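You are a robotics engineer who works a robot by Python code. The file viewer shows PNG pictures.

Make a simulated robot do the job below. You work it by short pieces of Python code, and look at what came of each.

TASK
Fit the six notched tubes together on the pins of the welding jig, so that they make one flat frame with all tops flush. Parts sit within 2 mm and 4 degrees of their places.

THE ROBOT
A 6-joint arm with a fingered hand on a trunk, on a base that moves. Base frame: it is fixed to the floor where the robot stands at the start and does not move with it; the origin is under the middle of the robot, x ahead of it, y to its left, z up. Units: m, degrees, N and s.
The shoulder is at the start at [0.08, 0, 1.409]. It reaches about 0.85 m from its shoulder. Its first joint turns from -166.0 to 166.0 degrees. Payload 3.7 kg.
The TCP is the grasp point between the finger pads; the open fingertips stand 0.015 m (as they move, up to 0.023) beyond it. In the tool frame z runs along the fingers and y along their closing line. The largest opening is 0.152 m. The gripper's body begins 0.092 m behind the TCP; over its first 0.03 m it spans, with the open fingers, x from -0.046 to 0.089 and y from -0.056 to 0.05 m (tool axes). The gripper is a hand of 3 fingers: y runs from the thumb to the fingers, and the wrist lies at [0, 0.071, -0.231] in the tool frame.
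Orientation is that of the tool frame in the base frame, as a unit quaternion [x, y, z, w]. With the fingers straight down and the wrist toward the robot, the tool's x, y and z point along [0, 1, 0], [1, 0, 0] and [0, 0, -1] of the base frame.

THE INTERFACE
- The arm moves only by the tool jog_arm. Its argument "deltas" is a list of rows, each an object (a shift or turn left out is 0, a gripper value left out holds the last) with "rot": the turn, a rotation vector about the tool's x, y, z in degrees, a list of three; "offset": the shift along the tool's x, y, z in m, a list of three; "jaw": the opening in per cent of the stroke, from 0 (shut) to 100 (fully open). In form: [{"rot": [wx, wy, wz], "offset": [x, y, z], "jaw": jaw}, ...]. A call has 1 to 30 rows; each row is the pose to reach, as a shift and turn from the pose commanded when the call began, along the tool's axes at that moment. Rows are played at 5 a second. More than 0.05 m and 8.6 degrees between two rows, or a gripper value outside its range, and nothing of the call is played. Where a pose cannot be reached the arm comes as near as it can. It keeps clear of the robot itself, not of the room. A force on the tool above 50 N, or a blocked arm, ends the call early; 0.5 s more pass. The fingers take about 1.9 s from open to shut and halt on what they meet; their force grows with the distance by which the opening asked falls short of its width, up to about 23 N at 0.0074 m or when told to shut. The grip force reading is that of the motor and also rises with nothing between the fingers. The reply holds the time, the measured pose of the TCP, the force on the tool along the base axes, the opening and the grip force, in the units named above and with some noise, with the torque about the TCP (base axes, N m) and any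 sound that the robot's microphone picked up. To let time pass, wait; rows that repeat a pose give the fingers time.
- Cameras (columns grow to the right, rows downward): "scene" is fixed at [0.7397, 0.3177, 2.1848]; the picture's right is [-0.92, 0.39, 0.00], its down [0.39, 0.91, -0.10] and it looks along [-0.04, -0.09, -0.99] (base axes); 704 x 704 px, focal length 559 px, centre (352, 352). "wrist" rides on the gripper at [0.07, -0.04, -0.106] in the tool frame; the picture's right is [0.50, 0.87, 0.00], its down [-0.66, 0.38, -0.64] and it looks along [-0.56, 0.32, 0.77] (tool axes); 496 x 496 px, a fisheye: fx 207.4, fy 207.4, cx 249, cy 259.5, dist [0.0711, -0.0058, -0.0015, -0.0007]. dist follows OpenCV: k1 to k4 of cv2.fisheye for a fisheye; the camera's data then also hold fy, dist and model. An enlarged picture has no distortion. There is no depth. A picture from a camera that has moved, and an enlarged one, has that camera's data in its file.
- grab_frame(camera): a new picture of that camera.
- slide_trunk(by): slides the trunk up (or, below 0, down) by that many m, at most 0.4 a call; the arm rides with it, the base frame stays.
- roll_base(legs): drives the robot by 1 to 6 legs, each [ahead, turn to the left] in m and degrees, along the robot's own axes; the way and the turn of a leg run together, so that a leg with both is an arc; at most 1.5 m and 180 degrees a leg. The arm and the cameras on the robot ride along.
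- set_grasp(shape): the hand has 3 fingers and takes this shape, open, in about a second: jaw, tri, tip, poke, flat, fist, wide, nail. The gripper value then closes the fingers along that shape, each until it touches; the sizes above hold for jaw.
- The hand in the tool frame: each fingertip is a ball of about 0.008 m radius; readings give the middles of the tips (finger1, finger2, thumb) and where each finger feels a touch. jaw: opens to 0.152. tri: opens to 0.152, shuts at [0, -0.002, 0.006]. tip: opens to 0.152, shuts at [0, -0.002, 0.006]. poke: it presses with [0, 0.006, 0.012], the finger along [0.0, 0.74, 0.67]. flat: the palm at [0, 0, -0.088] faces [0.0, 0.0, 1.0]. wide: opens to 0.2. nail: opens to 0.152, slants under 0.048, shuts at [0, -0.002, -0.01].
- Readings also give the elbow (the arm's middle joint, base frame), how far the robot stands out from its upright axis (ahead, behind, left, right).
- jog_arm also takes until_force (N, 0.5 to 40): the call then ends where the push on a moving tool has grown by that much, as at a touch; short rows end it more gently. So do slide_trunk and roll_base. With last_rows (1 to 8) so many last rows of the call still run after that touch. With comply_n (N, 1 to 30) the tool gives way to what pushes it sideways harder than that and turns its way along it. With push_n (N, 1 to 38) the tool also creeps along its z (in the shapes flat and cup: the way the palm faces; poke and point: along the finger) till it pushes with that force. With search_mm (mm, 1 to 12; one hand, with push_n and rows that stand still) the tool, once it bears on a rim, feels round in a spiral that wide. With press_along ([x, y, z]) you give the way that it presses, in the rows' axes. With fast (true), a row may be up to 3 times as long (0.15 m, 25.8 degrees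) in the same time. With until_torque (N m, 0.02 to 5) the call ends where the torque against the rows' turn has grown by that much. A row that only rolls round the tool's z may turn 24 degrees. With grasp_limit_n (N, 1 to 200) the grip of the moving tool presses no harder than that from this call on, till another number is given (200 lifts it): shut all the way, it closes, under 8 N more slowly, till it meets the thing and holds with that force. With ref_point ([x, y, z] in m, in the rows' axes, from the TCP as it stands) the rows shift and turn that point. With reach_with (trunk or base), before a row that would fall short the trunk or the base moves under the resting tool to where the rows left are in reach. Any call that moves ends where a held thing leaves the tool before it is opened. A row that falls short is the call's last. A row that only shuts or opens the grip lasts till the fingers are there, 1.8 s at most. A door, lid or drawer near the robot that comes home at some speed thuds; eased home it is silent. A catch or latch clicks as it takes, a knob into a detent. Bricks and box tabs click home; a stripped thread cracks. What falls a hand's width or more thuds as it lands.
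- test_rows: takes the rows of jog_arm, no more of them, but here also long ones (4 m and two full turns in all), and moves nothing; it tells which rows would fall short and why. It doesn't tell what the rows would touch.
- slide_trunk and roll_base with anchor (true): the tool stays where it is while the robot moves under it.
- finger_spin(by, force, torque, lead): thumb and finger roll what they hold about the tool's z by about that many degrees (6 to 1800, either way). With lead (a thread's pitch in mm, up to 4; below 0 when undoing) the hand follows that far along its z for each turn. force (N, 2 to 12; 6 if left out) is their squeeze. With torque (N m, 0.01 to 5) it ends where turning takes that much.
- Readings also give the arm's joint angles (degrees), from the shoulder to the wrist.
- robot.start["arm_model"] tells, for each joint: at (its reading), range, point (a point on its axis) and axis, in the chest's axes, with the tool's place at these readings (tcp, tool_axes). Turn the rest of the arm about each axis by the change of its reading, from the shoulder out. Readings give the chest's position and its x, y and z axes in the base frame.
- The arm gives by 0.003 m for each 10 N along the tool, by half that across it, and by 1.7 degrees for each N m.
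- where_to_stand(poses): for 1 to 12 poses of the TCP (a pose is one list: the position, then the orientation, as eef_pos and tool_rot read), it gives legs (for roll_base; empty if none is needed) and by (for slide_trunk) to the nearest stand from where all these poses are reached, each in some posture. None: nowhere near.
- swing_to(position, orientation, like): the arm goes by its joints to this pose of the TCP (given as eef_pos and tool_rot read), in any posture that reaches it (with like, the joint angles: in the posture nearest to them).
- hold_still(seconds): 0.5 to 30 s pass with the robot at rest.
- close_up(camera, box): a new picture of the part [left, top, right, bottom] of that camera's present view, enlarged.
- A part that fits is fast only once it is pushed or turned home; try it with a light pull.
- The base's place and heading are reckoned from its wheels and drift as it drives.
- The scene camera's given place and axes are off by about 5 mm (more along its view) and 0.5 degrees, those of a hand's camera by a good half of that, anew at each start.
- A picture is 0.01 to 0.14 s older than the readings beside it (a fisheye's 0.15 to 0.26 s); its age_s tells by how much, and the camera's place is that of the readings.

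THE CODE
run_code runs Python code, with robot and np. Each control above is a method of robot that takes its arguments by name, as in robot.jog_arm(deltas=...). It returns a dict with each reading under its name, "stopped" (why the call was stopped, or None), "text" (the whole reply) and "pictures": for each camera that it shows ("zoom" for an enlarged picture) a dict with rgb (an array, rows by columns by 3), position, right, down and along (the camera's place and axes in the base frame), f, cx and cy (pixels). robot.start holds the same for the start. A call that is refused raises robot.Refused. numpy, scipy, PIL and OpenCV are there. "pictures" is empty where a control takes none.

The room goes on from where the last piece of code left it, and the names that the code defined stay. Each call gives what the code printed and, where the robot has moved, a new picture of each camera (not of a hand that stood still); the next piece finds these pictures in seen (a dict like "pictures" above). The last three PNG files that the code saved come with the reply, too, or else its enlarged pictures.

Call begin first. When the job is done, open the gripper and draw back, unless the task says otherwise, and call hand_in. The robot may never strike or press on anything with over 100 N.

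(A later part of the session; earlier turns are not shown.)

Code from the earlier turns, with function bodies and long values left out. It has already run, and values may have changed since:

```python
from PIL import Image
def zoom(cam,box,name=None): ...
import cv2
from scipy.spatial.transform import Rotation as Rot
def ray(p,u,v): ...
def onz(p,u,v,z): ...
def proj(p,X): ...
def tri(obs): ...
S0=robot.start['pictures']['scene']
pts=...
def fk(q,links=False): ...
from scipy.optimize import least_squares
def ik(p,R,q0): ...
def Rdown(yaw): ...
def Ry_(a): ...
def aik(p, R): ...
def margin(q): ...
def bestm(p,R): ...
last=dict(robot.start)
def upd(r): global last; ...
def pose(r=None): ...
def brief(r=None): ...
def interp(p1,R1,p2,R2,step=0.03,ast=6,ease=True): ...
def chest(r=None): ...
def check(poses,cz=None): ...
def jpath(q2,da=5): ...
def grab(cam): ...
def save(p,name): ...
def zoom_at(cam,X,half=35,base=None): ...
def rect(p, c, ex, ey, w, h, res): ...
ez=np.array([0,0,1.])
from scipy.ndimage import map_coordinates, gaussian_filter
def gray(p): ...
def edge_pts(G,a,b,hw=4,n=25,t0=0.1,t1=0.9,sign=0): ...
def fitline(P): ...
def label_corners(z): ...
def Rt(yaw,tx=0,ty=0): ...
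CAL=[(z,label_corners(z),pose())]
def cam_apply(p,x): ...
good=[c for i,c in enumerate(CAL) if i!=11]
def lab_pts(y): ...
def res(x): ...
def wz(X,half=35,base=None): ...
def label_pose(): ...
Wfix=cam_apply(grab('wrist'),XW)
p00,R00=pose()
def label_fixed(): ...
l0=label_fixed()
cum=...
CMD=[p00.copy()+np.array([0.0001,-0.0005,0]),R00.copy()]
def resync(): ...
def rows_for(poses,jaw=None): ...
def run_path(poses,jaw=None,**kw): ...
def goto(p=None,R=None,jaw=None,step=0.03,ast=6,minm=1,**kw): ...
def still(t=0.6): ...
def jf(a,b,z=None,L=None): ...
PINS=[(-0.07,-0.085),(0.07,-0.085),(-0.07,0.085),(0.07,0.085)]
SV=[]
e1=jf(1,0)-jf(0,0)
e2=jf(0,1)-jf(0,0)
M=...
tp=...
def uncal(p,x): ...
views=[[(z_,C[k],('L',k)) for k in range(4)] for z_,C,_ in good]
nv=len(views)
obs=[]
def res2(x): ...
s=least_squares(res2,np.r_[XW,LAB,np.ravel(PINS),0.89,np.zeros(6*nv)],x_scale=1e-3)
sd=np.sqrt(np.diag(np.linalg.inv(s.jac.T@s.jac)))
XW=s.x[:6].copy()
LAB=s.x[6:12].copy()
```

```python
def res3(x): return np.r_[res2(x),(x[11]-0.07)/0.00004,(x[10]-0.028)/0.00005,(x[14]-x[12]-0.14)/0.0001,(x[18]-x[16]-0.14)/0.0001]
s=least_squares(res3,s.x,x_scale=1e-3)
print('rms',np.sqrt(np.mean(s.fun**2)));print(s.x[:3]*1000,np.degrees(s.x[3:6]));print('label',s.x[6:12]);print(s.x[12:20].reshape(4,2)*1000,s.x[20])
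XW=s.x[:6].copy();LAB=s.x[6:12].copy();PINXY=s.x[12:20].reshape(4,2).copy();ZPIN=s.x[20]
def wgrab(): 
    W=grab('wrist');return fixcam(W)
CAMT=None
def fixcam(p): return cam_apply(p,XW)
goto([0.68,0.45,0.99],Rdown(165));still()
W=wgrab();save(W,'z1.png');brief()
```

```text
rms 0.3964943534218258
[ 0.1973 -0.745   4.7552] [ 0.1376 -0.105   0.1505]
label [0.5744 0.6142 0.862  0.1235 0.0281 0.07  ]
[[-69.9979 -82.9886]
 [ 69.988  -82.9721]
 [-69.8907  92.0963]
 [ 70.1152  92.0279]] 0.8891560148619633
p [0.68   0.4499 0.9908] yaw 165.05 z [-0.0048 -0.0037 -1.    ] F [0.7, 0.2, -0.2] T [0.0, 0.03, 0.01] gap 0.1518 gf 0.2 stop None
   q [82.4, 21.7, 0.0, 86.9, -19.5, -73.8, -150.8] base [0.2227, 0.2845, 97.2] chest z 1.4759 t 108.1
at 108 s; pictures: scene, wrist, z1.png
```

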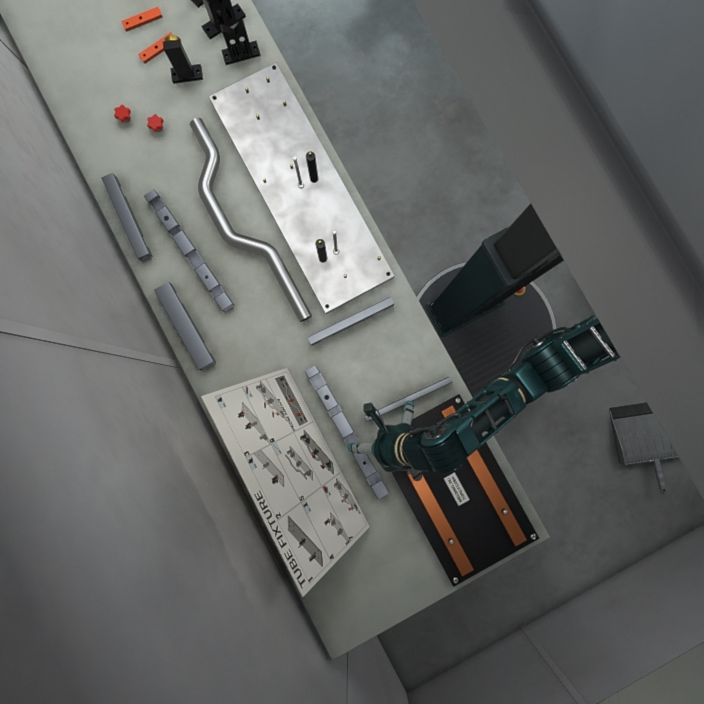

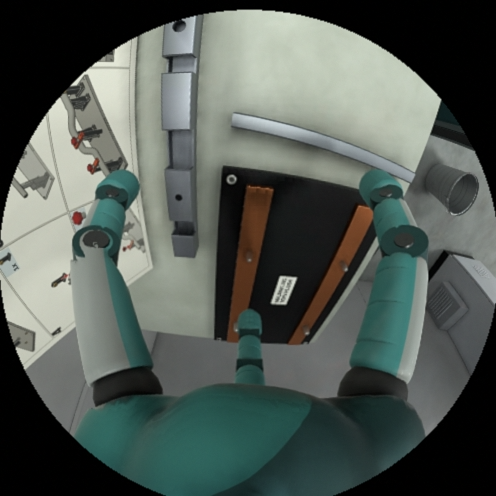

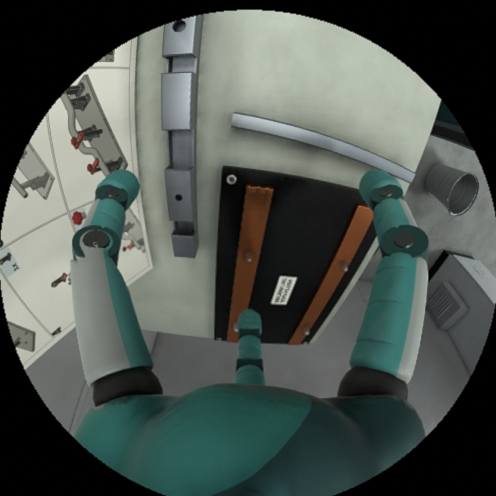

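```python
import time
CAM_P=None
class View:
    def __init__(s,cam='wrist',T=56,usecmd=True):
        s.cam=cam;s.T=T;raw=grab(cam);s.tiles={}
        s.p=fixcam(raw) if cam=='wrist' else fixscene(raw)
        s.n=raw['rgb'].shape[0]
        s.tool=(CMD[0].copy(),CMD[1].copy())
        if cam=='wrist' and usecmd and CAM_P is not None:
            s.p['position']=CMD[0]+CMD[1]@CAM_P;s.p['right'],s.p['down'],s.p['along']=(CMD[1]@CAM_R).T
    def tile(s,i,j):
        if (i,j) not in s.tiles:
            T=s.T;m=4
            b=[max(0,i*T-m),max(0,j*T-m),min(s.n,(i+1)*T+m),min(s.n,(j+1)*T+m)]
            s.tiles[i,j]=zoom(s.cam,b)
        z=dict(s.tiles[i,j])
        for k in ['position','right','down','along']: z[k]=s.p[k]
        return z
    def sample(s,X,fetch=True):
        X=np.asarray(X).reshape(-1,3);uv=proj(s.p,X);out=np.zeros((len(X),3),np.float32)
        ok=(uv>0).all(1)&(uv<s.n).all(1)
        if s.cam=='wrist': ok&=np.hypot(uv[:,0]-249,uv[:,1]-259.5)<248
        ij=(uv//s.T).astype(int)
        for i,j in np.unique(ij[ok],axis=0):
            m=ok&(ij[:,0]==i)&(ij[:,1]==j)
            try:
                if not fetch and (i,j) not in s.tiles: raise KeyError
                z=s.tile(int(i),int(j))
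            except (robot.Refused,KeyError): z=s.p
            w=proj(z,X[m])-0.5
            for c in range(3): out[m,c]=map_coordinates(z['rgb'][:,:,c],[w[:,1],w[:,0]],order=1,output=np.float32)
        return out
    def ortho(s,c,ex,ey,w,h,res):
        nx,ny=int(round(w/res)),int(round(h/res))
        gx,gy=np.meshgrid((np.arange(nx)-(nx-1)/2)*res,(np.arange(ny)-(ny-1)/2)*res)
        return s.sample(np.array(c)+gx.reshape(-1,1)*np.array(ex)+gy.reshape(-1,1)*np.array(ey)).reshape(ny,nx,3).clip(0,255).astype(np.uint8)
XS=np.zeros(6)
def fixscene(p): return cam_apply(p,XS)
# camera in tool frame (mean over calibration views)
cp=[];cr=[]
for z_,C,(p,R) in CAL:
    q=fixcam(z_);cp.append(R.T@(q['position']-p));cr.append(Rot.from_matrix(R.T@np.array([q['right'],q['down'],q['along']]).T))
CAM_P=np.mean(cp,0);CAM_R=Rot.concatenate(cr).mean().as_matrix();print(CAM_P,np.std(cp,0),CAM_R.T)
def grid(im,res,step=0.01,lab=2):
    im=np.ascontiguousarray(im);h,w=im.shape[:2]
    for k in range(-100,101):
        x=int(round((w-1)/2+k*step/res));y=int(round((h-1)/2+k*step/res))
        if 0<=x<w:
            cv2.line(im,(x,0),(x,8),(255,0,0),1);cv2.line(im,(x,h-8),(x,h),(255,0,0),1)
            if k%lab==0: cv2.putText(im,str(int(round(k*step*1000))),(x-10,20),0,0.35,(255,255,0),1)
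        if 0<=y<h: cv2.line(im,(0,y),(8,y),(255,0,0),1);cv2.line(im,(w-8,y),(w,y),(255,0,0),1)
    return im
t0=time.time()
V1=View()
a=onz(V1.p,178,25,0.875);b=onz(V1.p,178,197,0.875);print(a,b,np.linalg.norm(a-b))
u=(b-a)/np.linalg.norm(b-a);n=np.cross(u,ez)
im=V1.ortho((a+b)/2,u,n,0.36,0.07,0.0003)
print(time.time()-t0,len(V1.tiles))
Image.fromarray(grid(im,0.0003)).save('z1.png')
```

```text
[ 0.0684 -0.0392 -0.1028] [0.0004 0.0007 0.0007] [[ 0.4975  0.8674 -0.0005]
 [-0.666   0.3816 -0.641 ]
 [-0.5558  0.3193  0.7675]]
[0.7835 0.3041 0.875 ] [0.7558 0.4804 0.875 ] 0.17842170010304967
10.68187665939331 10
at 108 s; pictures: z1.png
```

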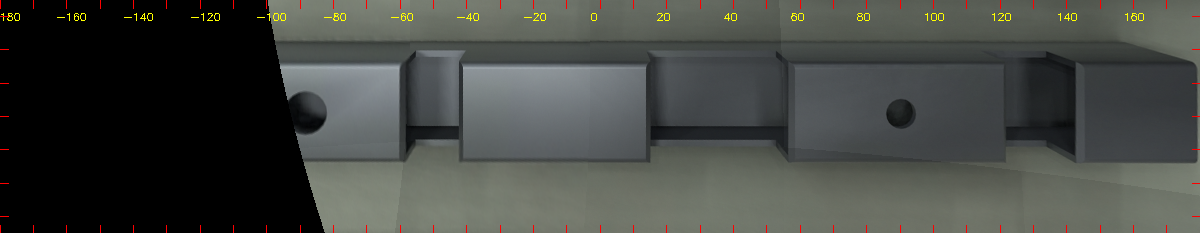

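```python
goto([0.42,0.62,1.02],Rdown(187));still()
VS=View('scene',T=108)
zl=zoom('scene',[425,455,490,520]);Cs=label_corners(zl)
print(np.array([onz(zl,u,v,0.862) for u,v in Cs]));print(lab_pts(LAB))
ims=[]
for a,b,w in [('railA_big','railA_small',0.37),('railB_big','railB_small',0.37),('c1a','c1b',0.37),('c2a','c2b',0.37),('c3a','c3b',0.37),('c4a','c4b',0.37)]:
    A=onz(S0,*pts[a],0.88);B=onz(S0,*pts[b],0.88);u=(B-A)/np.linalg.norm(B-A);n=np.cross(u,ez)
    ims.append(grid(VS.ortho((A+B)/2,u,n,w,0.06,0.0003),0.0003))
Image.fromarray(np.concatenate(ims,0)).save('z1.png')
```

```text
[[0.578  0.5471 0.862 ]
 [0.6059 0.5497 0.862 ]
 [0.5997 0.619  0.862 ]
 [0.5718 0.6165 0.862 ]]
[[0.5648 0.5777 0.862 ]
 [0.5927 0.5812 0.862 ]
 [0.584  0.6507 0.862 ]
 [0.5562 0.6472 0.862 ]]
at 112 s; pictures: scene, wrist, z1.png
```

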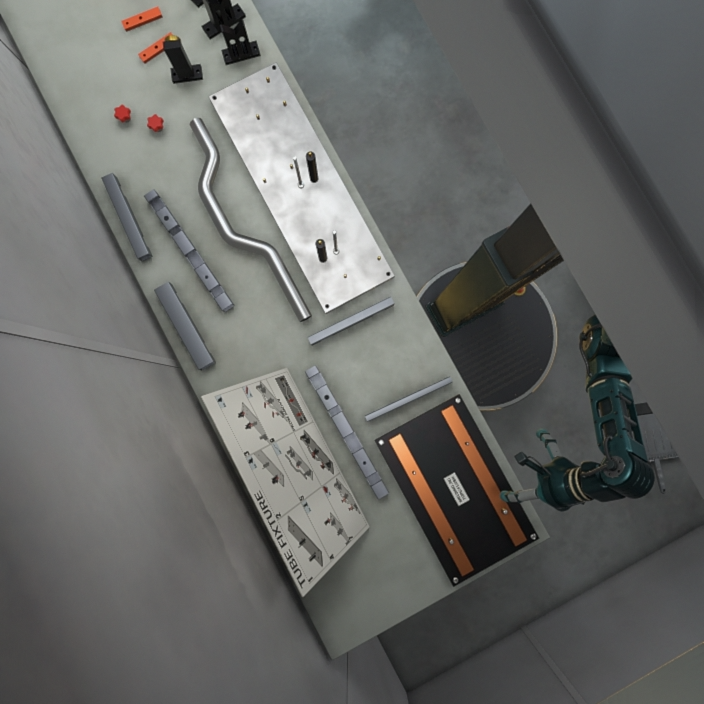

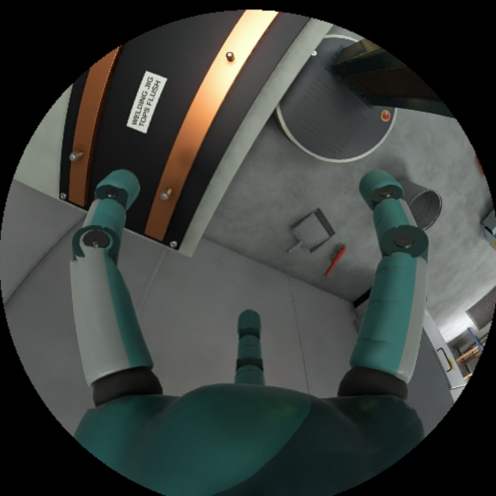

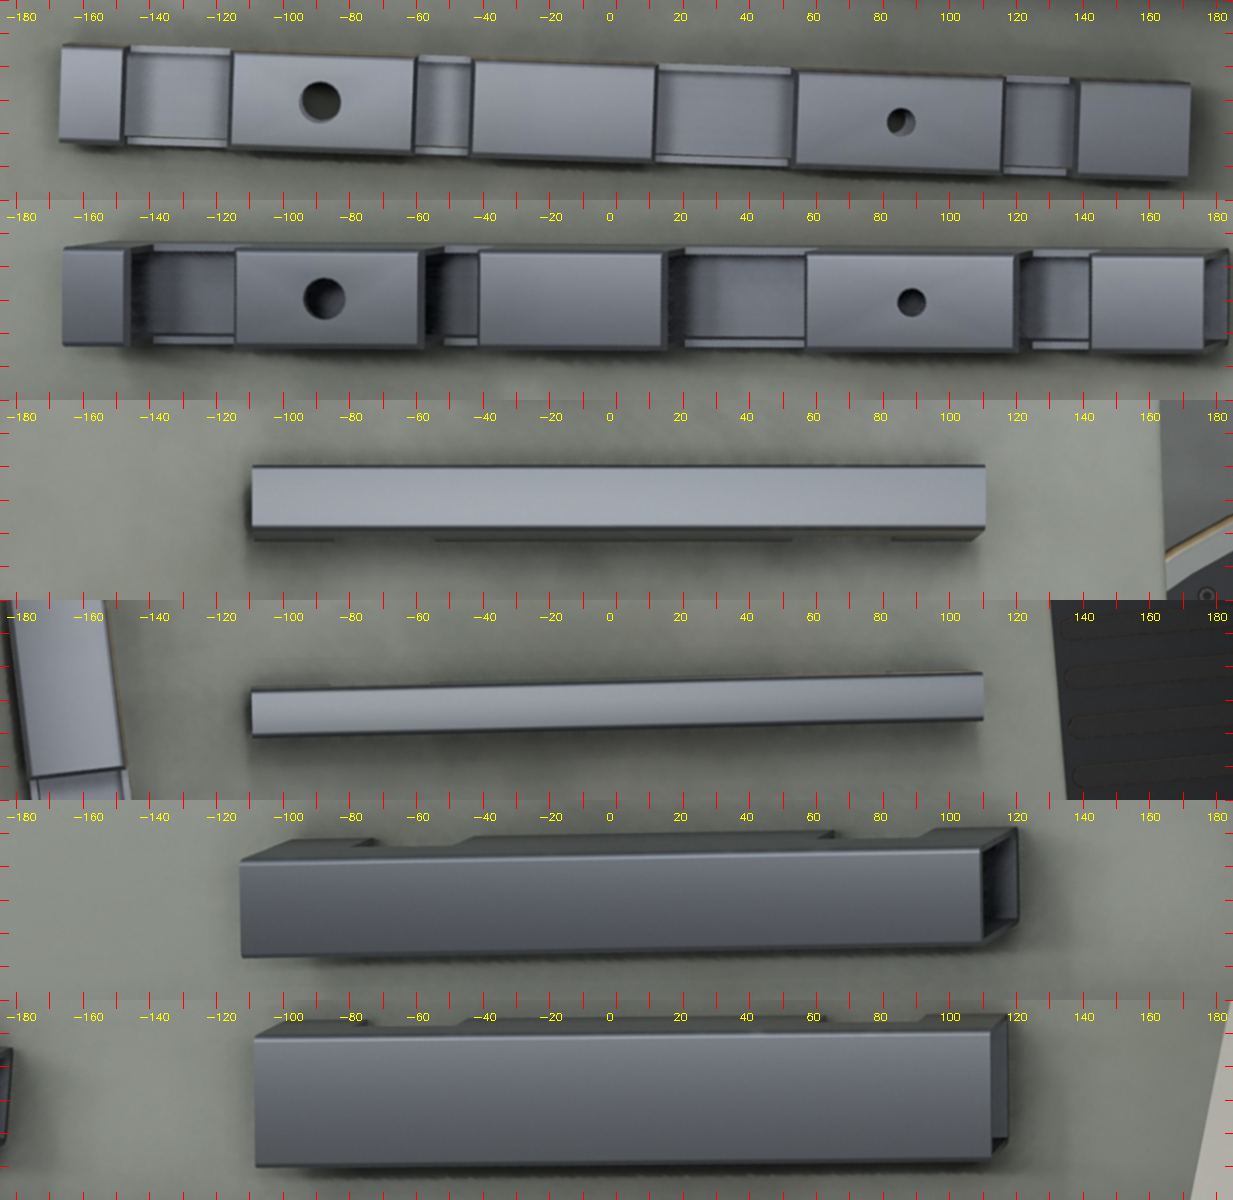

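```python
def setjaw(j,n=1,**kw):
    return upd(robot.jog_arm(deltas=[{'jaw':j}]*n,**kw))
for j in [50,40,33,26,20,13,10]:
    r=setjaw(j,3);print(j,r['finger_gap'],r['fingertips'],r['grasp_force'])
setjaw(20,3)
zz=zoom('scene',[490,420,620,550],'z1.png')
```

```text
50 0.0751 [[0.04, 0.0233, 0.006], [-0.04, 0.0222, 0.0058], [0.0003, -0.0472, 0.0051]] 0.2
40 0.0591 [[0.0335, 0.0191, 0.0058], [-0.0337, 0.0192, 0.0057], [-0.0004, -0.0385, 0.006]] 0.0
33 0.0515 [[0.0288, 0.0172, 0.0059], [-0.0292, 0.0171, 0.0054], [-0.0003, -0.0334, 0.0063]] 0.0
26 0.04 [[0.0242, 0.0138, 0.0065], [-0.0239, 0.0146, 0.0054], [-0.0006, -0.0274, 0.0067]] 0.1
20 0.0285 [[0.0205, 0.0101, 0.0063], [-0.0194, 0.0111, 0.0057], [-0.0002, -0.0221, 0.0066]] 0.1
13 0.0195 [[0.0148, 0.0078, 0.0061], [-0.0147, 0.0079, 0.0059], [-0.0005, -0.0183, 0.0056]] 0.0
10 0.0145 [[0.0128, 0.0077, 0.0056], [-0.0132, 0.0079, 0.0058], [0.0005, -0.0157, 0.0061]] 0.1
at 123 s; pictures: scene, wrist, z1.png
```

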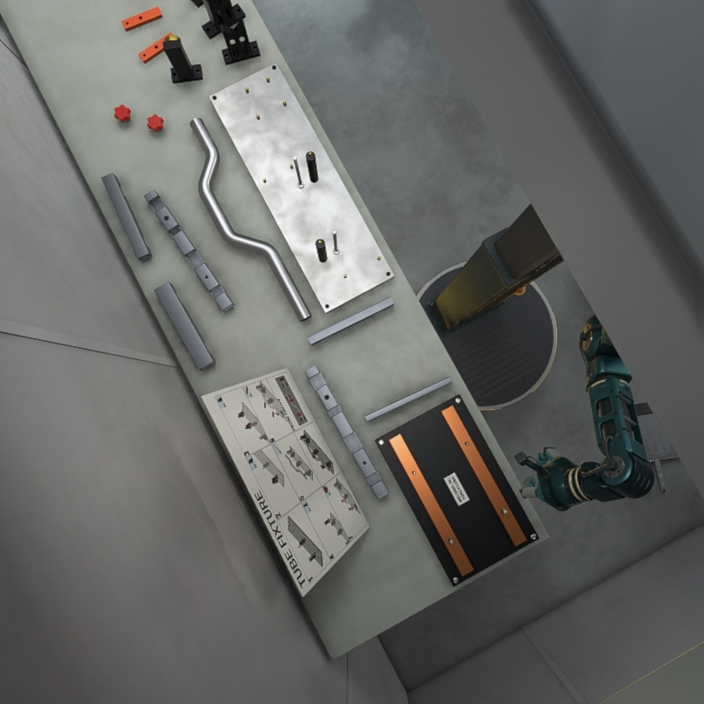

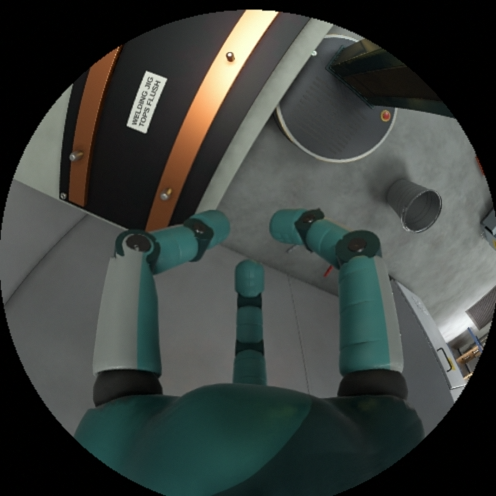

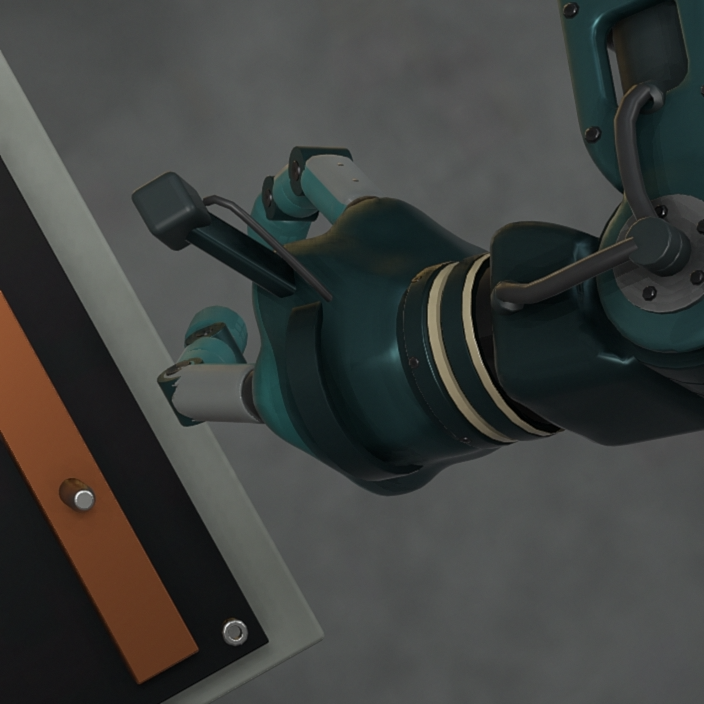

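```python
def sync_after(fn,**kw):
    # keep the commanded pose in chest axes across base / trunk moves
    c,C=chest();pl=C.T@(CMD[0]-c);Rl=C.T@CMD[1]
    r=upd(fn(**kw));c,C=chest()
    u_,s_,vt=np.linalg.svd(C);C=u_@vt
    CMD[0]=C@pl+c;R=C@Rl;u_,s_,vt=np.linalg.svd(R);CMD[1]=u_@vt
    p,R=pose()
    if r['stopped']: print('STOPPED',r['stopped'])
    print('sync err',np.round((p-CMD[0])*1000,1),np.round(np.degrees(Rot.from_matrix(R@CMD[1].T).as_rotvec()),2))
    return r
def drive(*legs,**kw): return sync_after(robot.roll_base,legs=[list(l) for l in legs],**kw)
def trunk_to(z): return sync_after(robot.slide_trunk,by=float(z-last['chest position'][2]))
setjaw(48,2)
drive((-0.19,0));brief()
for cz in [1.34,1.31,1.28,1.25]:
    print(cz,check([(np.array([0.760,0.396,z]),Rdown(188.9)) for z in (0.866,0.9,0.95,1.0)],cz),check([(np.array([0.63,0.28,0.95]),Rdown(y)) for y in (180,150,120,97)],cz))
```

```text
sync err [-1.5  1.9  0.2] [-0.07  0.42  0.18]
p [0.4415 0.4391 1.0194] yaw -172.62 z [-0.0068 -0.0047 -1.    ] F [0.1, 0.2, -0.3] T [-0.03, 0.02, -0.01] gap 0.0726 gf 0.1 stop None
   q [36.8, 2.4, 0.0, 121.0, -31.0, -96.1, -137.8] base [0.2489, 0.0986, 97.7] chest z 1.4762 t 126.0
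1.34 [9, 7, 6, 4] [4, 11, 0, -11]
1.31 [8, 6, 5, 4] [3, 6, -4, -15]
1.28 [7, 5, 4, 3] [1, 1, -8, -17]
1.25 [6, 5, 3, 2] [0, -2, -11, -20]
at 126 s; pictures: scene, wrist
```

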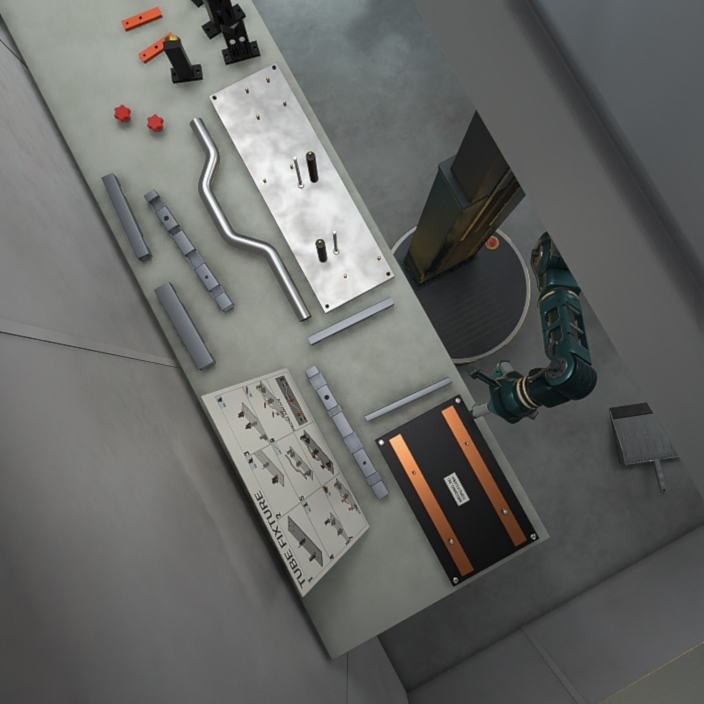

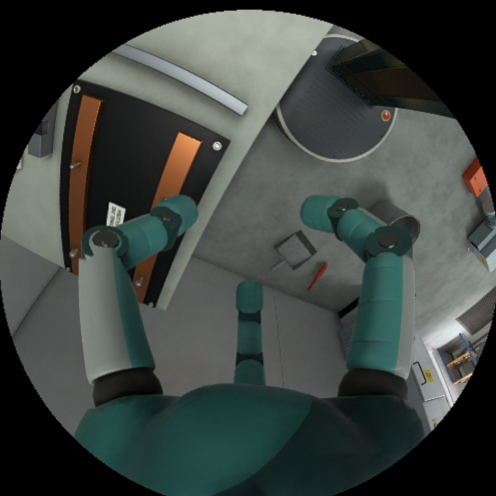

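```python
def blend(kp=0.35,kr=0.6):
    p,R=pose();CMD[0]=CMD[0]+kp*(p-CMD[0]);CMD[1]=Rot.from_rotvec(kr*Rot.from_matrix(R@CMD[1].T).as_rotvec()).as_matrix()@CMD[1]
def go(p=None,R=None,**kw):
    r=goto(p,R,**kw)
    if not r['stopped']: blend()
    return r
def err():
    p,R=pose();print('read-cmd',np.round((p-CMD[0])*1000,1),np.round(np.degrees(Rot.from_matrix(R@CMD[1].T).as_rotvec()),2))
blend(0.6,0.9)
drive((-0.04,0));blend()
go([0.62,0.40,1.06],Rdown(185));err()
trunk_to(1.40)
go([0.74,0.396,0.98],Rdown(188.9));err()
trunk_to(1.36)
go([0.755,0.396,0.94],Rdown(188.9));err();still();brief()
```

```text
sync err [-1.6 -0.2  1.4] [-0.13 -0.07 -0.06]
read-cmd [-0.1  1.8 -0.7] [-0.1   0.09  0.11]
sync err [ 1.   0.9 -0.7] [-0.18  0.01  0.11]
read-cmd [ 0.4  1.3 -0.4] [-0.02 -0.1  -0.16]
sync err [ 1.1  0.6 -1.5] [ 0.06 -0.17 -0.16]
read-cmd [ 0.9  0.4 -1. ] [ 0.04 -0.09  0.01]
p [0.7561 0.3968 0.9383] yaw -171.08 z [ 0.0056  0.0004 -1.    ] F [-0.2, 0.1, -0.1] T [0.03, 0.01, 0.02] gap 0.0726 gf 0.0 stop None
   q [68.4, 40.9, 0.0, 65.7, -13.8, -68.7, -159.3] base [0.2453, 0.0587, 97.5] chest z 1.3616 t 135.6
at 136 s; pictures: scene, wrist
```

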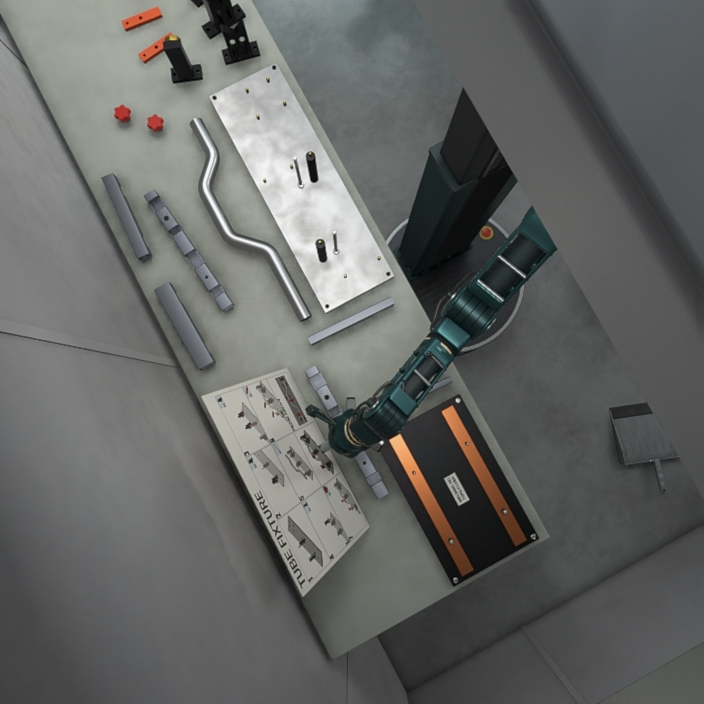

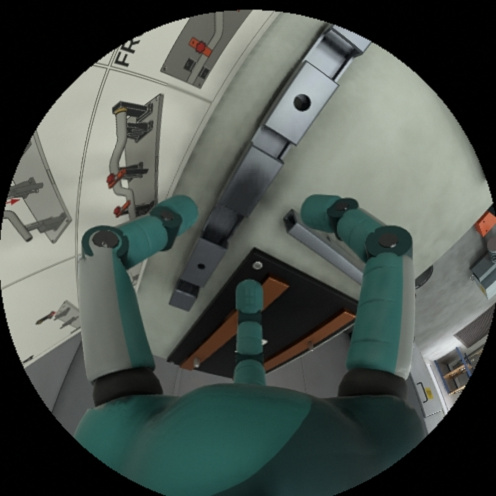

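```python
def circ(V,X,r,e1=None,e2=None,search=0.006,res=0.0001,show=None,sign=1):
    # fit a dark round hole of radius r near X on the plane (e1,e2)
    e1=np.array([1.,0,0]) if e1 is None else e1;e2=np.array([0,-1.,0]) if e2 is None else e2
    w=2*(r+search+0.002);im=V.ortho(X,e1,e2,w,w,res);G=gaussian_filter(np.log(im.astype(float).mean(2)+8),1.5);n=G.shape[0];c0=(n-1)/2
    th=np.linspace(0,2*np.pi,72,endpoint=False);cs,sn=np.cos(th),np.sin(th);rp=r/res
    gy,gx=np.gradient(G);best=(-1e9,)
    ks=np.arange(-search/res,search/res+1,2)
    CX,CY=np.meshgrid(c0+ks,c0+ks);px=CX[...,None]+rp*cs;py=CY[...,None]+rp*sn
    gs=[gaussian_filter(g,2) for g in (gx,gy)]
    sc=sign*(map_coordinates(gs[0],[py,px],order=1)*cs+map_coordinates(gs[1],[py,px],order=1)*sn)
    sc=np.sqrt(np.clip(sc,0,None)).mean(-1);i=np.unravel_index(np.argmax(sc),sc.shape);c=np.array([CX[i],CY[i]])
    for hw in (6,3):
        rr=np.arange(rp-hw,rp+hw+.01,0.25);px=c[0]+rr[:,None]*cs;py=c[1]+rr[:,None]*sn
        g=sign*(map_coordinates(gx,[py,px],order=1)*cs+map_coordinates(gy,[py,px],order=1)*sn)
        re=rr[np.argmax(g,0)];P=c+re[:,None]*np.c_[cs,sn]
        f=least_squares(lambda x:np.hypot(*(P-x[:2]).T)-x[2],[*c,rp],loss='cauchy',f_scale=0.7);c=f.x[:2];rp=f.x[2]
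    if show is not None:
        im=np.ascontiguousarray(im);cv2.circle(im,(int(c[0]*16),int(c[1]*16)),int(rp*16),(255,0,0),1,cv2.LINE_AA,4);show.append(cv2.resize(im,(300,300)))
    return X+(c[0]-c0)*res*e1+(c[1]-c0)*res*e2,rp*res
V=View();sh=[]
hb,rb=circ(V,onz(V.p,302,102,0.88),0.0064,show=sh);hs,rs=circ(V,onz(V.p,201,266,0.88),0.0044,show=sh)
print(hb,rb,hs,rs,np.linalg.norm(hb-hs),np.degrees(np.arctan2(*(hs-hb)[1::-1])))
Image.fromarray(np.concatenate(sh,1)).save('z1.png')
u=(hs-hb)/np.linalg.norm(hs-hb);n=np.cross(u,ez);cen=hb+u*0.092
Image.fromarray(grid(V.ortho(cen,u,n,0.36,0.14,0.0003),0.0003)).save('z2.png')
```

```text
[0.7803 0.3056 0.88  ] 0.006310414863107964 [0.7533 0.48   0.88  ] 0.0043378213710403655 0.17643900087859934 98.82865547802419
at 136 s; pictures: z1.png, z2.png
```

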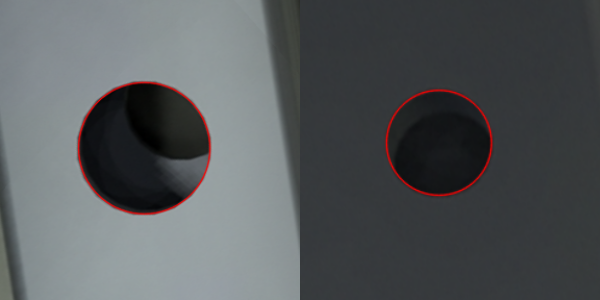

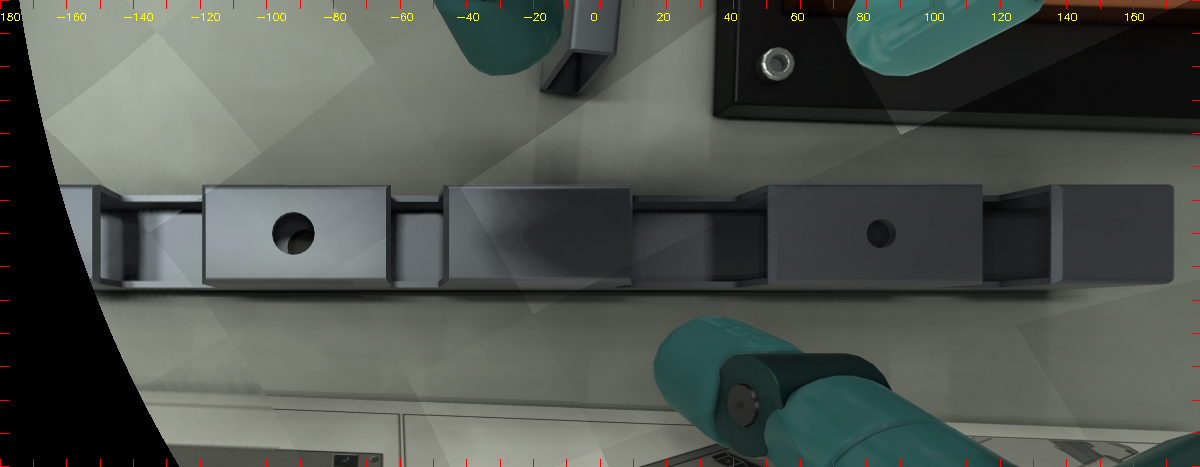

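```python
def totool(X,T=None):
    p,R=T or CMD;return (np.asarray(X)-p)@R
for nm,(u_,v_) in {'knuckle':(104,240),'knuckle out':(83,243),'mid':(172,217),'tip':(180,208),'base':(125,385)}.items():
    o,d=ray(V.p,u_,v_);o=totool(o);d=d@CMD[1];print(nm,o-d*o[0]/d[0])
# board points seen in two views
for (a_,b_) in [((92,80),(127,113))]: pass
Wa=V1.p
for nm,(u_,v_) in {'low edge1':(225,85),'low edge2':(200,150)}.items(): print(nm,(onz(V.p,u_,v_,0.85)-cen)@np.c_[u,n])
def tube_grasp(c,heading,w,side):
    # side=+1: tool y = heading+90
    yaw=heading+90*side;R=Rdown(yaw);return c+R[:,1]*(w+0.016)/6,R
hd=np.degrees(np.arctan2(u[1],u[0]))
pg,Rg=tube_grasp(cen-u*0.001,hd,0.03,1);print(pg,hd,check([(np.r_[pg[:2],z],Rg) for z in (0.93,0.9,0.867)]))
```

```text
knuckle [ 0.     -0.0718 -0.0381]
knuckle out [ 0.     -0.0785 -0.0446]
mid [ 0.     -0.0506 -0.0007]
tip [ 0.     -0.0493  0.0122]
base [ 0.     -0.0411 -0.0892]
low edge1 [-0.0763  0.0564]
low edge2 [-0.0165  0.0502]
[0.7588 0.3944 0.88  ] 98.82865547802419 [12, 14, 16]
at 136 s; pictures: none, as the robot has not moved
```

```python
for a_,b_ in [((115,180),(80,140)),((121,210),(92,168)),((119,106),(73,91))]:
    X,e=tri([(V.p,*a_),(V1.p,*b_)]);print((X-cen)@np.c_[u,n],X[2],e)
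```

```text
[0.0092 0.0901] 0.9131280699802377 [0.0016, 0.0016]
[0.0393 0.086 ] 0.9048905180000174 [0.0004, 0.0004]
[-0.0385  0.1047] 0.9011518895966201 [0.0043, 0.0043]
at 136 s; pictures: none, as the robot has not moved
```

```python
setjaw(40,2)
go(np.r_[pg[:2],0.91],Rg);err()
goto(np.r_[pg[:2],0.868],Rg,step=0.008,until_force=5);still();err();brief();print(last['text'])
```

```text
read-cmd [ 0.1  0.5 -0.6] [0.06 0.07 0.04]
read-cmd [-0.2  0.7 -2. ] [0.24 0.1  0.09]
p [0.7586 0.3951 0.866 ] yaw -171.08 z [-0.0017  0.0041 -1.    ] F [1.0, 0.1, 0.3] T [-0.05, -0.01, -0.02] gap 0.0613 gf 0.0 stop None
   q [68.9, 41.8, 0.0, 48.4, -15.4, -52.9, -155.2] base [0.2453, 0.0587, 97.5] chest z 1.3626 t 140.7
time_s: 140.7
eef_pos: [0.7586, 0.3951, 0.866]
tool_rot: [0.76, -0.65, -0.002, -0.001]
contact_force: [1.0, 0.1, 0.3]
mean force: [0.83, 0.01, 0.52]
wrist_torque: [-0.05, -0.01, -0.02]
finger_gap: 0.0613
grasp_force: 0.0
shape: jaw
fingertips: [[0.0329, 0.0191, 0.0064], [-0.0333, 0.0186, 0.0068], [-0.0001, -0.0381, 0.0063]]
touch: [-, -, [0.0004, -0.031, 0.0061]]
joint angles: [68.9, 41.8, 0.0, 48.4, -15.4, -52.9, -155.2]
elbow: [0.4596, 0.2603, 1.1308]
trunk travel left (down, up): [-0.721, 0.119]
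robot x, y, heading: [0.2453, 0.0587, 97.5]
stands out: [0.338, 0.268, 0.304, 0.629]
chest position: [0.2483, 0.0574, 1.3626]
chest axes: [[-0.1296, 0.9916, 0.0001], [-0.9916, -0.1296, 0.0003], [0.0003, 0.0, 1.0]]
at 141 s; pictures: scene, wrist
```

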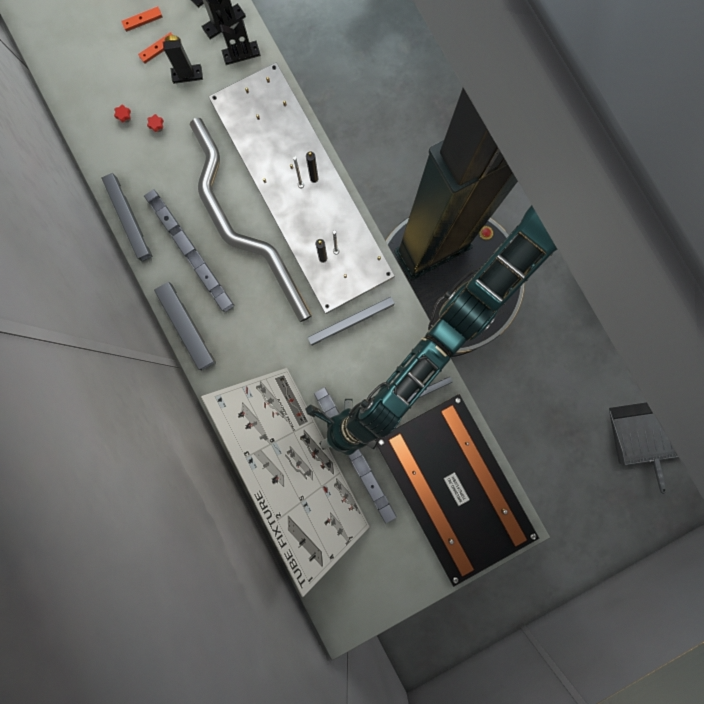

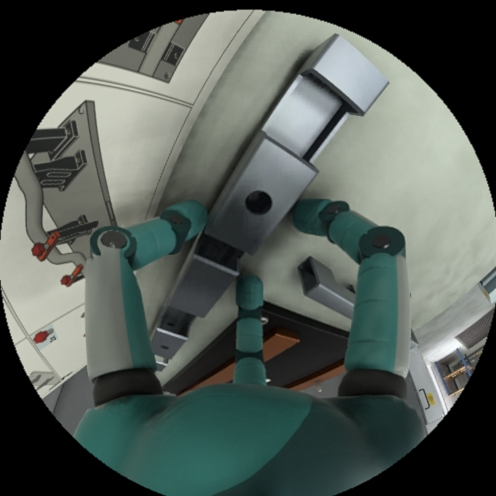

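```python
goto(CMD[0]+Rg[:,1]*-0.002,Rg)
goto(CMD[0]+[0,0,0.07],Rg,step=0.01,until_force=6);blend();still()
go(CMD[0]+u*0.055,Rg);still();brief()
V=View();sh=[]
Image.fromarray(grid(V.ortho(cen+u*0.055,u,n,0.36,0.16,0.0003),0.0003)).save('z2.png')
zz=zoom('scene',[270,360,450,540],'z1.png')
```

```text
p [0.7522 0.4497 0.9372] yaw -170.92 z [ 0.0056  0.0004 -1.    ] F [0.0, -0.4, 0.3] T [0.02, -0.02, -0.02] gap 0.061 gf 0.2 stop None
   q [63.3, 46.7, 0.0, 53.9, -17.8, -64.2, -152.4] base [0.2453, 0.0587, 97.5] chest z 1.3626 t 147.1
at 147 s; pictures: scene, wrist, z2.png, z1.png
```

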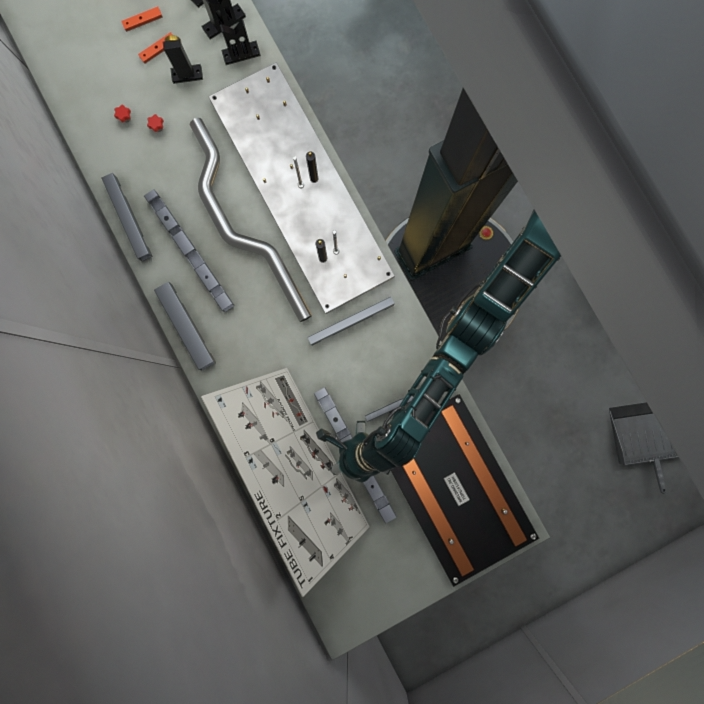

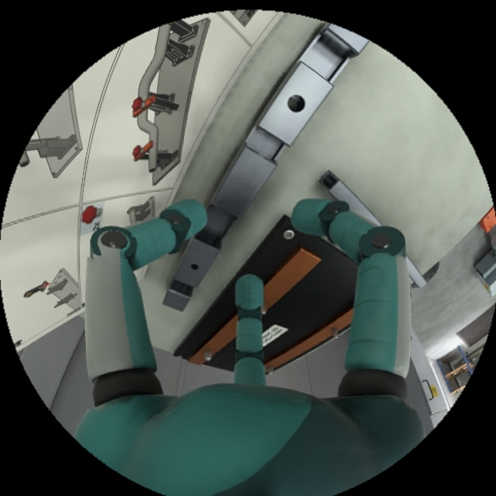

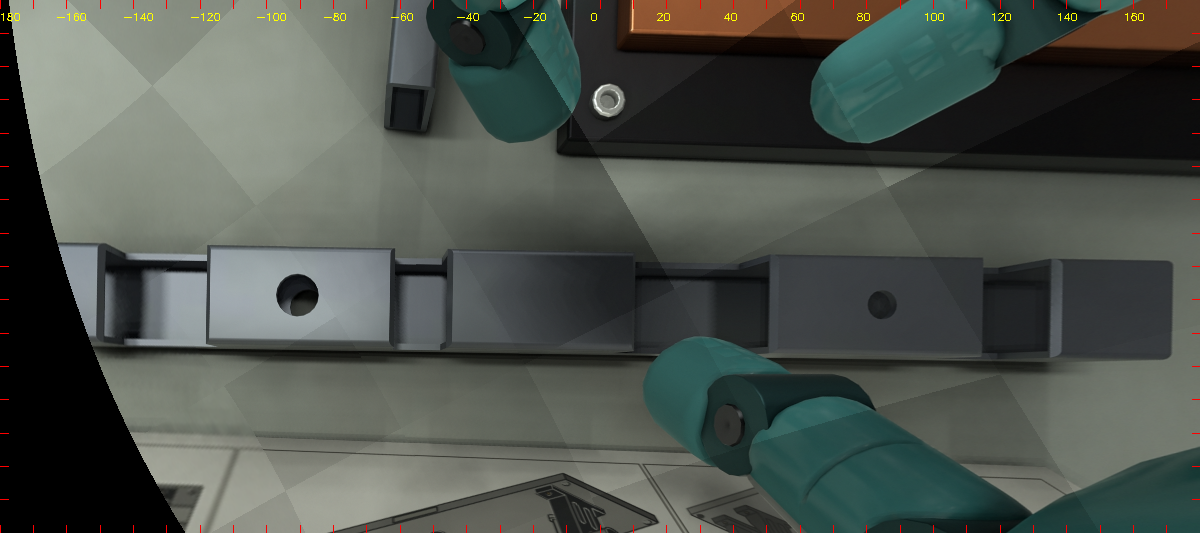

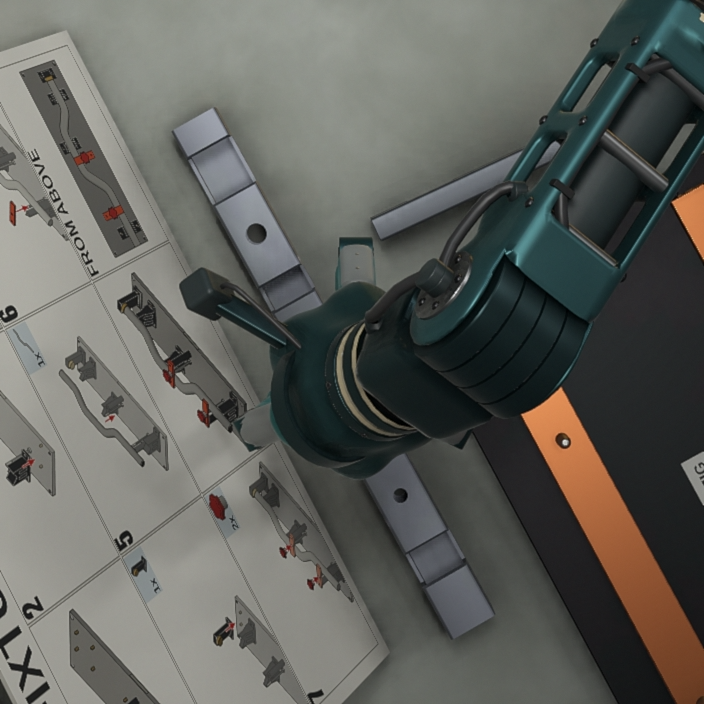

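```python
def find_rail(V,pb,ps,z=0.881):
    sh=[];hb,rb=circ(V,onz(V.p,*pb,z),0.0063,show=sh);hs,rs=circ(V,onz(V.p,*ps,z),0.0043,show=sh)
    u=(hs-hb)/np.linalg.norm(hs-hb);hd=np.degrees(np.arctan2(u[1],u[0]))
    print('holes',hb,hs,'r',round(rb*1000,2),round(rs*1000,2),'spacing',round(np.linalg.norm(hb-hs)*1000,2),'heading',round(hd,2))
    Image.fromarray(np.concatenate(sh,1)).save('holes.png')
    return hb+u*0.092,u,hd
cen,u,hd=find_rail(V,(296,103),(194,266));n=np.cross(u,ez)
pg,Rg=tube_grasp(cen-u*0.001,hd,0.03,1);pg=pg+Rg[:,1]*0.001
print(check([(np.r_[pg[:2],z],Rg) for z in (0.93,0.9,0.867)]))
trunk_to(1.33)
setjaw(37,2)
go(np.r_[pg[:2],0.905],Rg);err()
goto(np.r_[pg[:2],0.868],Rg,step=0.008,until_force=4);still();err();print(last['text'])
```

```text
holes [0.7804 0.3627 0.881 ] [0.7564 0.5354 0.881 ] r 6.24 4.29 spacing 174.4 heading 97.9
[22, 14, -3]
sync err [-0.5  0.4  0.1] [ 0.14 -0.15  0.1 ]
read-cmd [-1.   0.3  0.7] [-0.06 -0.07 -0.14]
read-cmd [ 0.3 -1.5  1.1] [0.06 0.25 0.13]
time_s: 152.6
eef_pos: [0.7596, 0.4501, 0.8691]
tool_rot: [0.755, -0.656, -0.002, 0.001]
contact_force: [0.7, -1.1, 1.2]
mean force: [0.16, -0.01, -0.18]
wrist_torque: [-0.01, -0.01, -0.03]
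finger_gap: 0.0556
grasp_force: 0.1
shape: jaw
fingertips: [[0.0307, 0.0187, 0.0062], [-0.031, 0.0186, 0.0064], [-0.0006, -0.0365, 0.0061]]
joint angles: [63.6, 49.9, 0.0, 39.9, -20.0, -54.6, -147.6]
elbow: [0.4715, 0.2968, 1.1363]
trunk travel left (down, up): [-0.688, 0.152]
robot x, y, heading: [0.2453, 0.0587, 97.5]
stands out: [0.392, 0.268, 0.304, 0.635]
chest position: [0.2484, 0.0576, 1.3293]
chest axes: [[-0.1296, 0.9916, 0.0001], [-0.9916, -0.1296, 0.0003], [0.0003, 0.0, 1.0]]
at 153 s; pictures: scene, wrist, holes.png
```

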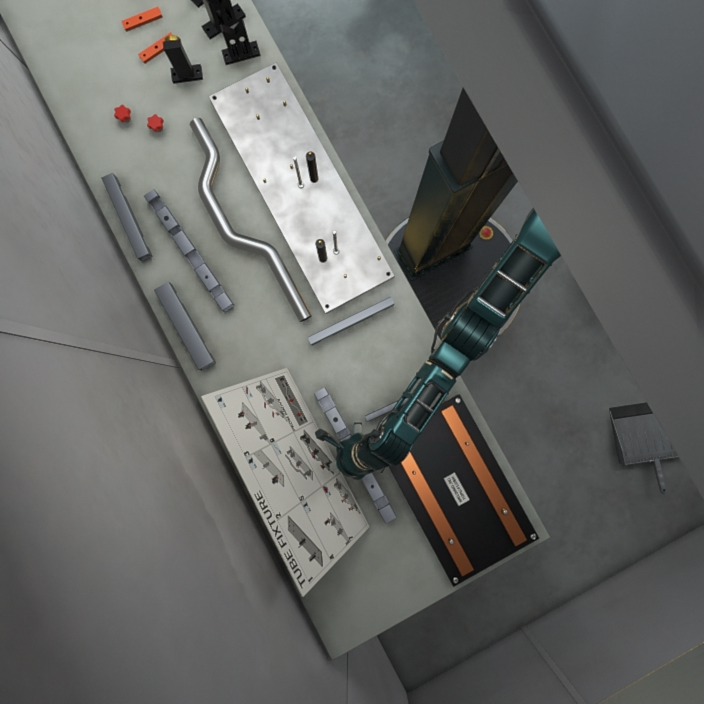

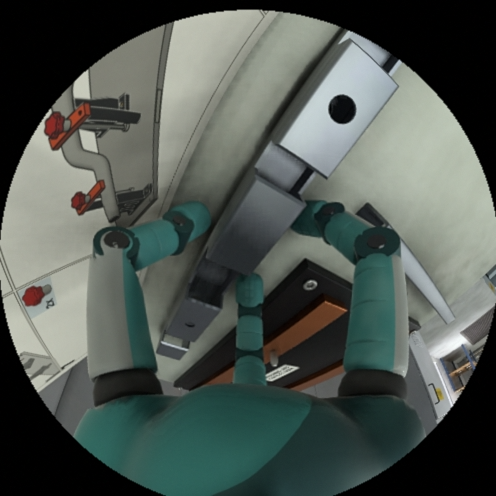

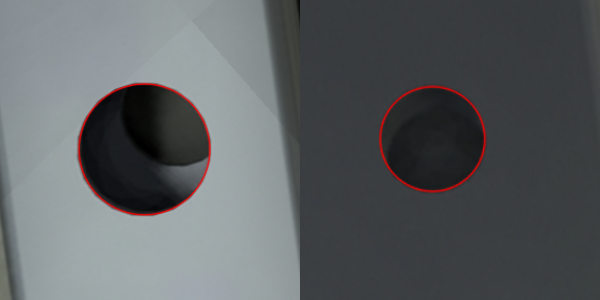

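```python
goto(CMD[0]+[0,0,-0.001],until_force=4)
setjaw(31,2);setjaw(27,2);setjaw(0,3);still();print(last['text'])
goto(CMD[0]+[0,0,0.012],step=0.004);still(1);print(last['text'])
```

```text
time_s: 156.9
eef_pos: [0.7598, 0.4524, 0.867]
tool_rot: [0.755, -0.656, -0.001, 0.001]
contact_force: [0.2, -0.1, -0.4]
mean force: [-0.65, 0.31, -0.25]
wrist_torque: [0.01, -0.05, 0.0]
finger_gap: 0.04
grasp_force: 23.3
shape: jaw
fingertips: [[0.016, 0.0085, 0.0033], [-0.0162, 0.0101, 0.0031], [-0.0006, -0.0316, 0.0059]]
touch: [[0.0163, 0.0037, 0.006], [-0.0179, 0.0038, 0.0063], [-0.0005, -0.0248, 0.005]]
joint angles: [63.5, 49.9, 0.0, 39.3, -20.2, -54.0, -147.3]
elbow: [0.4735, 0.2965, 1.1358]
trunk travel left (down, up): [-0.688, 0.152]
robot x, y, heading: [0.2453, 0.0587, 97.5]
stands out: [0.385, 0.268, 0.304, 0.631]
chest position: [0.2482, 0.0577, 1.3293]
chest axes: [[-0.1296, 0.9916, -0.0001], [-0.9916, -0.1296, 0.0001], [0.0001, 0.0001, 1.0]]
time_s: 159.8
eef_pos: [0.76, 0.4501, 0.878]
tool_rot: [0.755, -0.656, -0.002, 0.003]
contact_force: [-0.4, 0.4, -4.8]
mean force: [-0.1, 0.15, -4.58]
wrist_torque: [-0.04, 0.04, -0.02]
finger_gap: 0.04
grasp_force: 23.1
shape: jaw
fingertips: [[0.0171, 0.01, 0.0032], [-0.0162, 0.0101, 0.0031], [-0.0006, -0.0316, 0.0059]]
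touch: [[0.0177, 0.0036, 0.0064], [-0.0165, 0.0035, 0.0051], [0.0002, -0.0255, 0.0059]]
joint angles: [63.6, 49.5, 0.0, 42.8, -19.3, -57.1, -148.8]
elbow: [0.4708, 0.2934, 1.1332]
trunk travel left (down, up): [-0.688, 0.152]
robot x, y, heading: [0.2453, 0.0587, 97.5]
stands out: [0.385, 0.268, 0.304, 0.632]
chest position: [0.2489, 0.0593, 1.3294]
chest axes: [[-0.1296, 0.9916, -0.0004], [-0.9916, -0.1296, 0.0008], [0.0008, 0.0005, 1.0]]
at 160 s; pictures: scene, wrist
```

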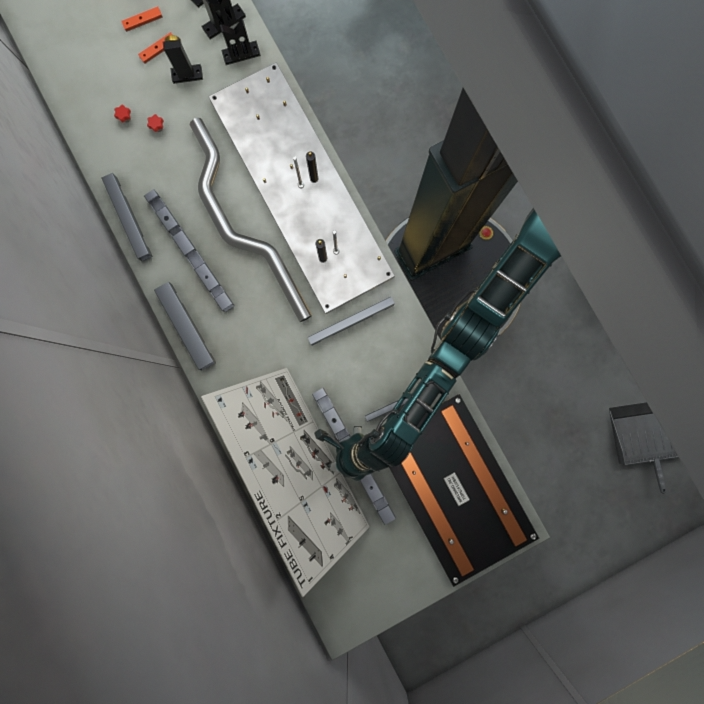

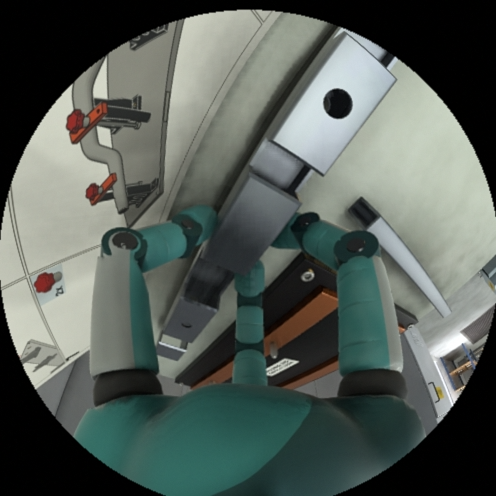

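```python
go(CMD[0]+[-0.02,0,0.05],step=0.015)
go([0.66,0.40,0.95],step=0.02)
trunk_to(1.40);go([0.62,0.33,0.96],Rdown(175),step=0.02,ast=4)
trunk_to(1.476);go([0.62,0.25,0.96],Rdown(150),step=0.02,ast=4);brief()
drive((0.13,0));blend()
go([0.643,0.277,0.94],Rdown(94),step=0.02,ast=4);still();brief();print(last['fingertips'])
```

```text
sync err [1.3 1.3 3.5] [0.04 0.29 0.02]
sync err [ 0.3 -0.8 -1.4] [ 0.01  0.08 -0.01]
p [0.6204 0.2482 0.9594] yaw 150.16 z [ 0.001  -0.0017 -1.    ] F [-0.3, -0.6, -4.5] T [-0.02, 0.03, 0.02] gap 0.0398 gf 22.8 stop None
   q [72.9, 9.5, 0.0, 97.3, -32.0, -82.1, -128.1] base [0.2453, 0.0587, 97.5] chest z 1.4784 t 171.4
sync err [ 0.6  0.1 -0. ] [ 0.03 -0.12 -0.04]
p [0.6424 0.2778 0.9399] yaw 94.01 z [ 0.0059  0.0022 -1.    ] F [-0.7, -0.1, -5.3] T [0.02, 0.02, 0.01] gap 0.0398 gf 22.8 stop None
   q [86.0, 21.6, 0.0, 75.2, -40.3, -99.6, -88.7] base [0.2292, 0.1842, 97.3] chest z 1.4789 t 177.8
[[0.0171, 0.01, 0.0032], [-0.0162, 0.0101, 0.0031], [-0.0006, -0.0316, 0.0059]]
at 178 s; pictures: scene, wrist
```

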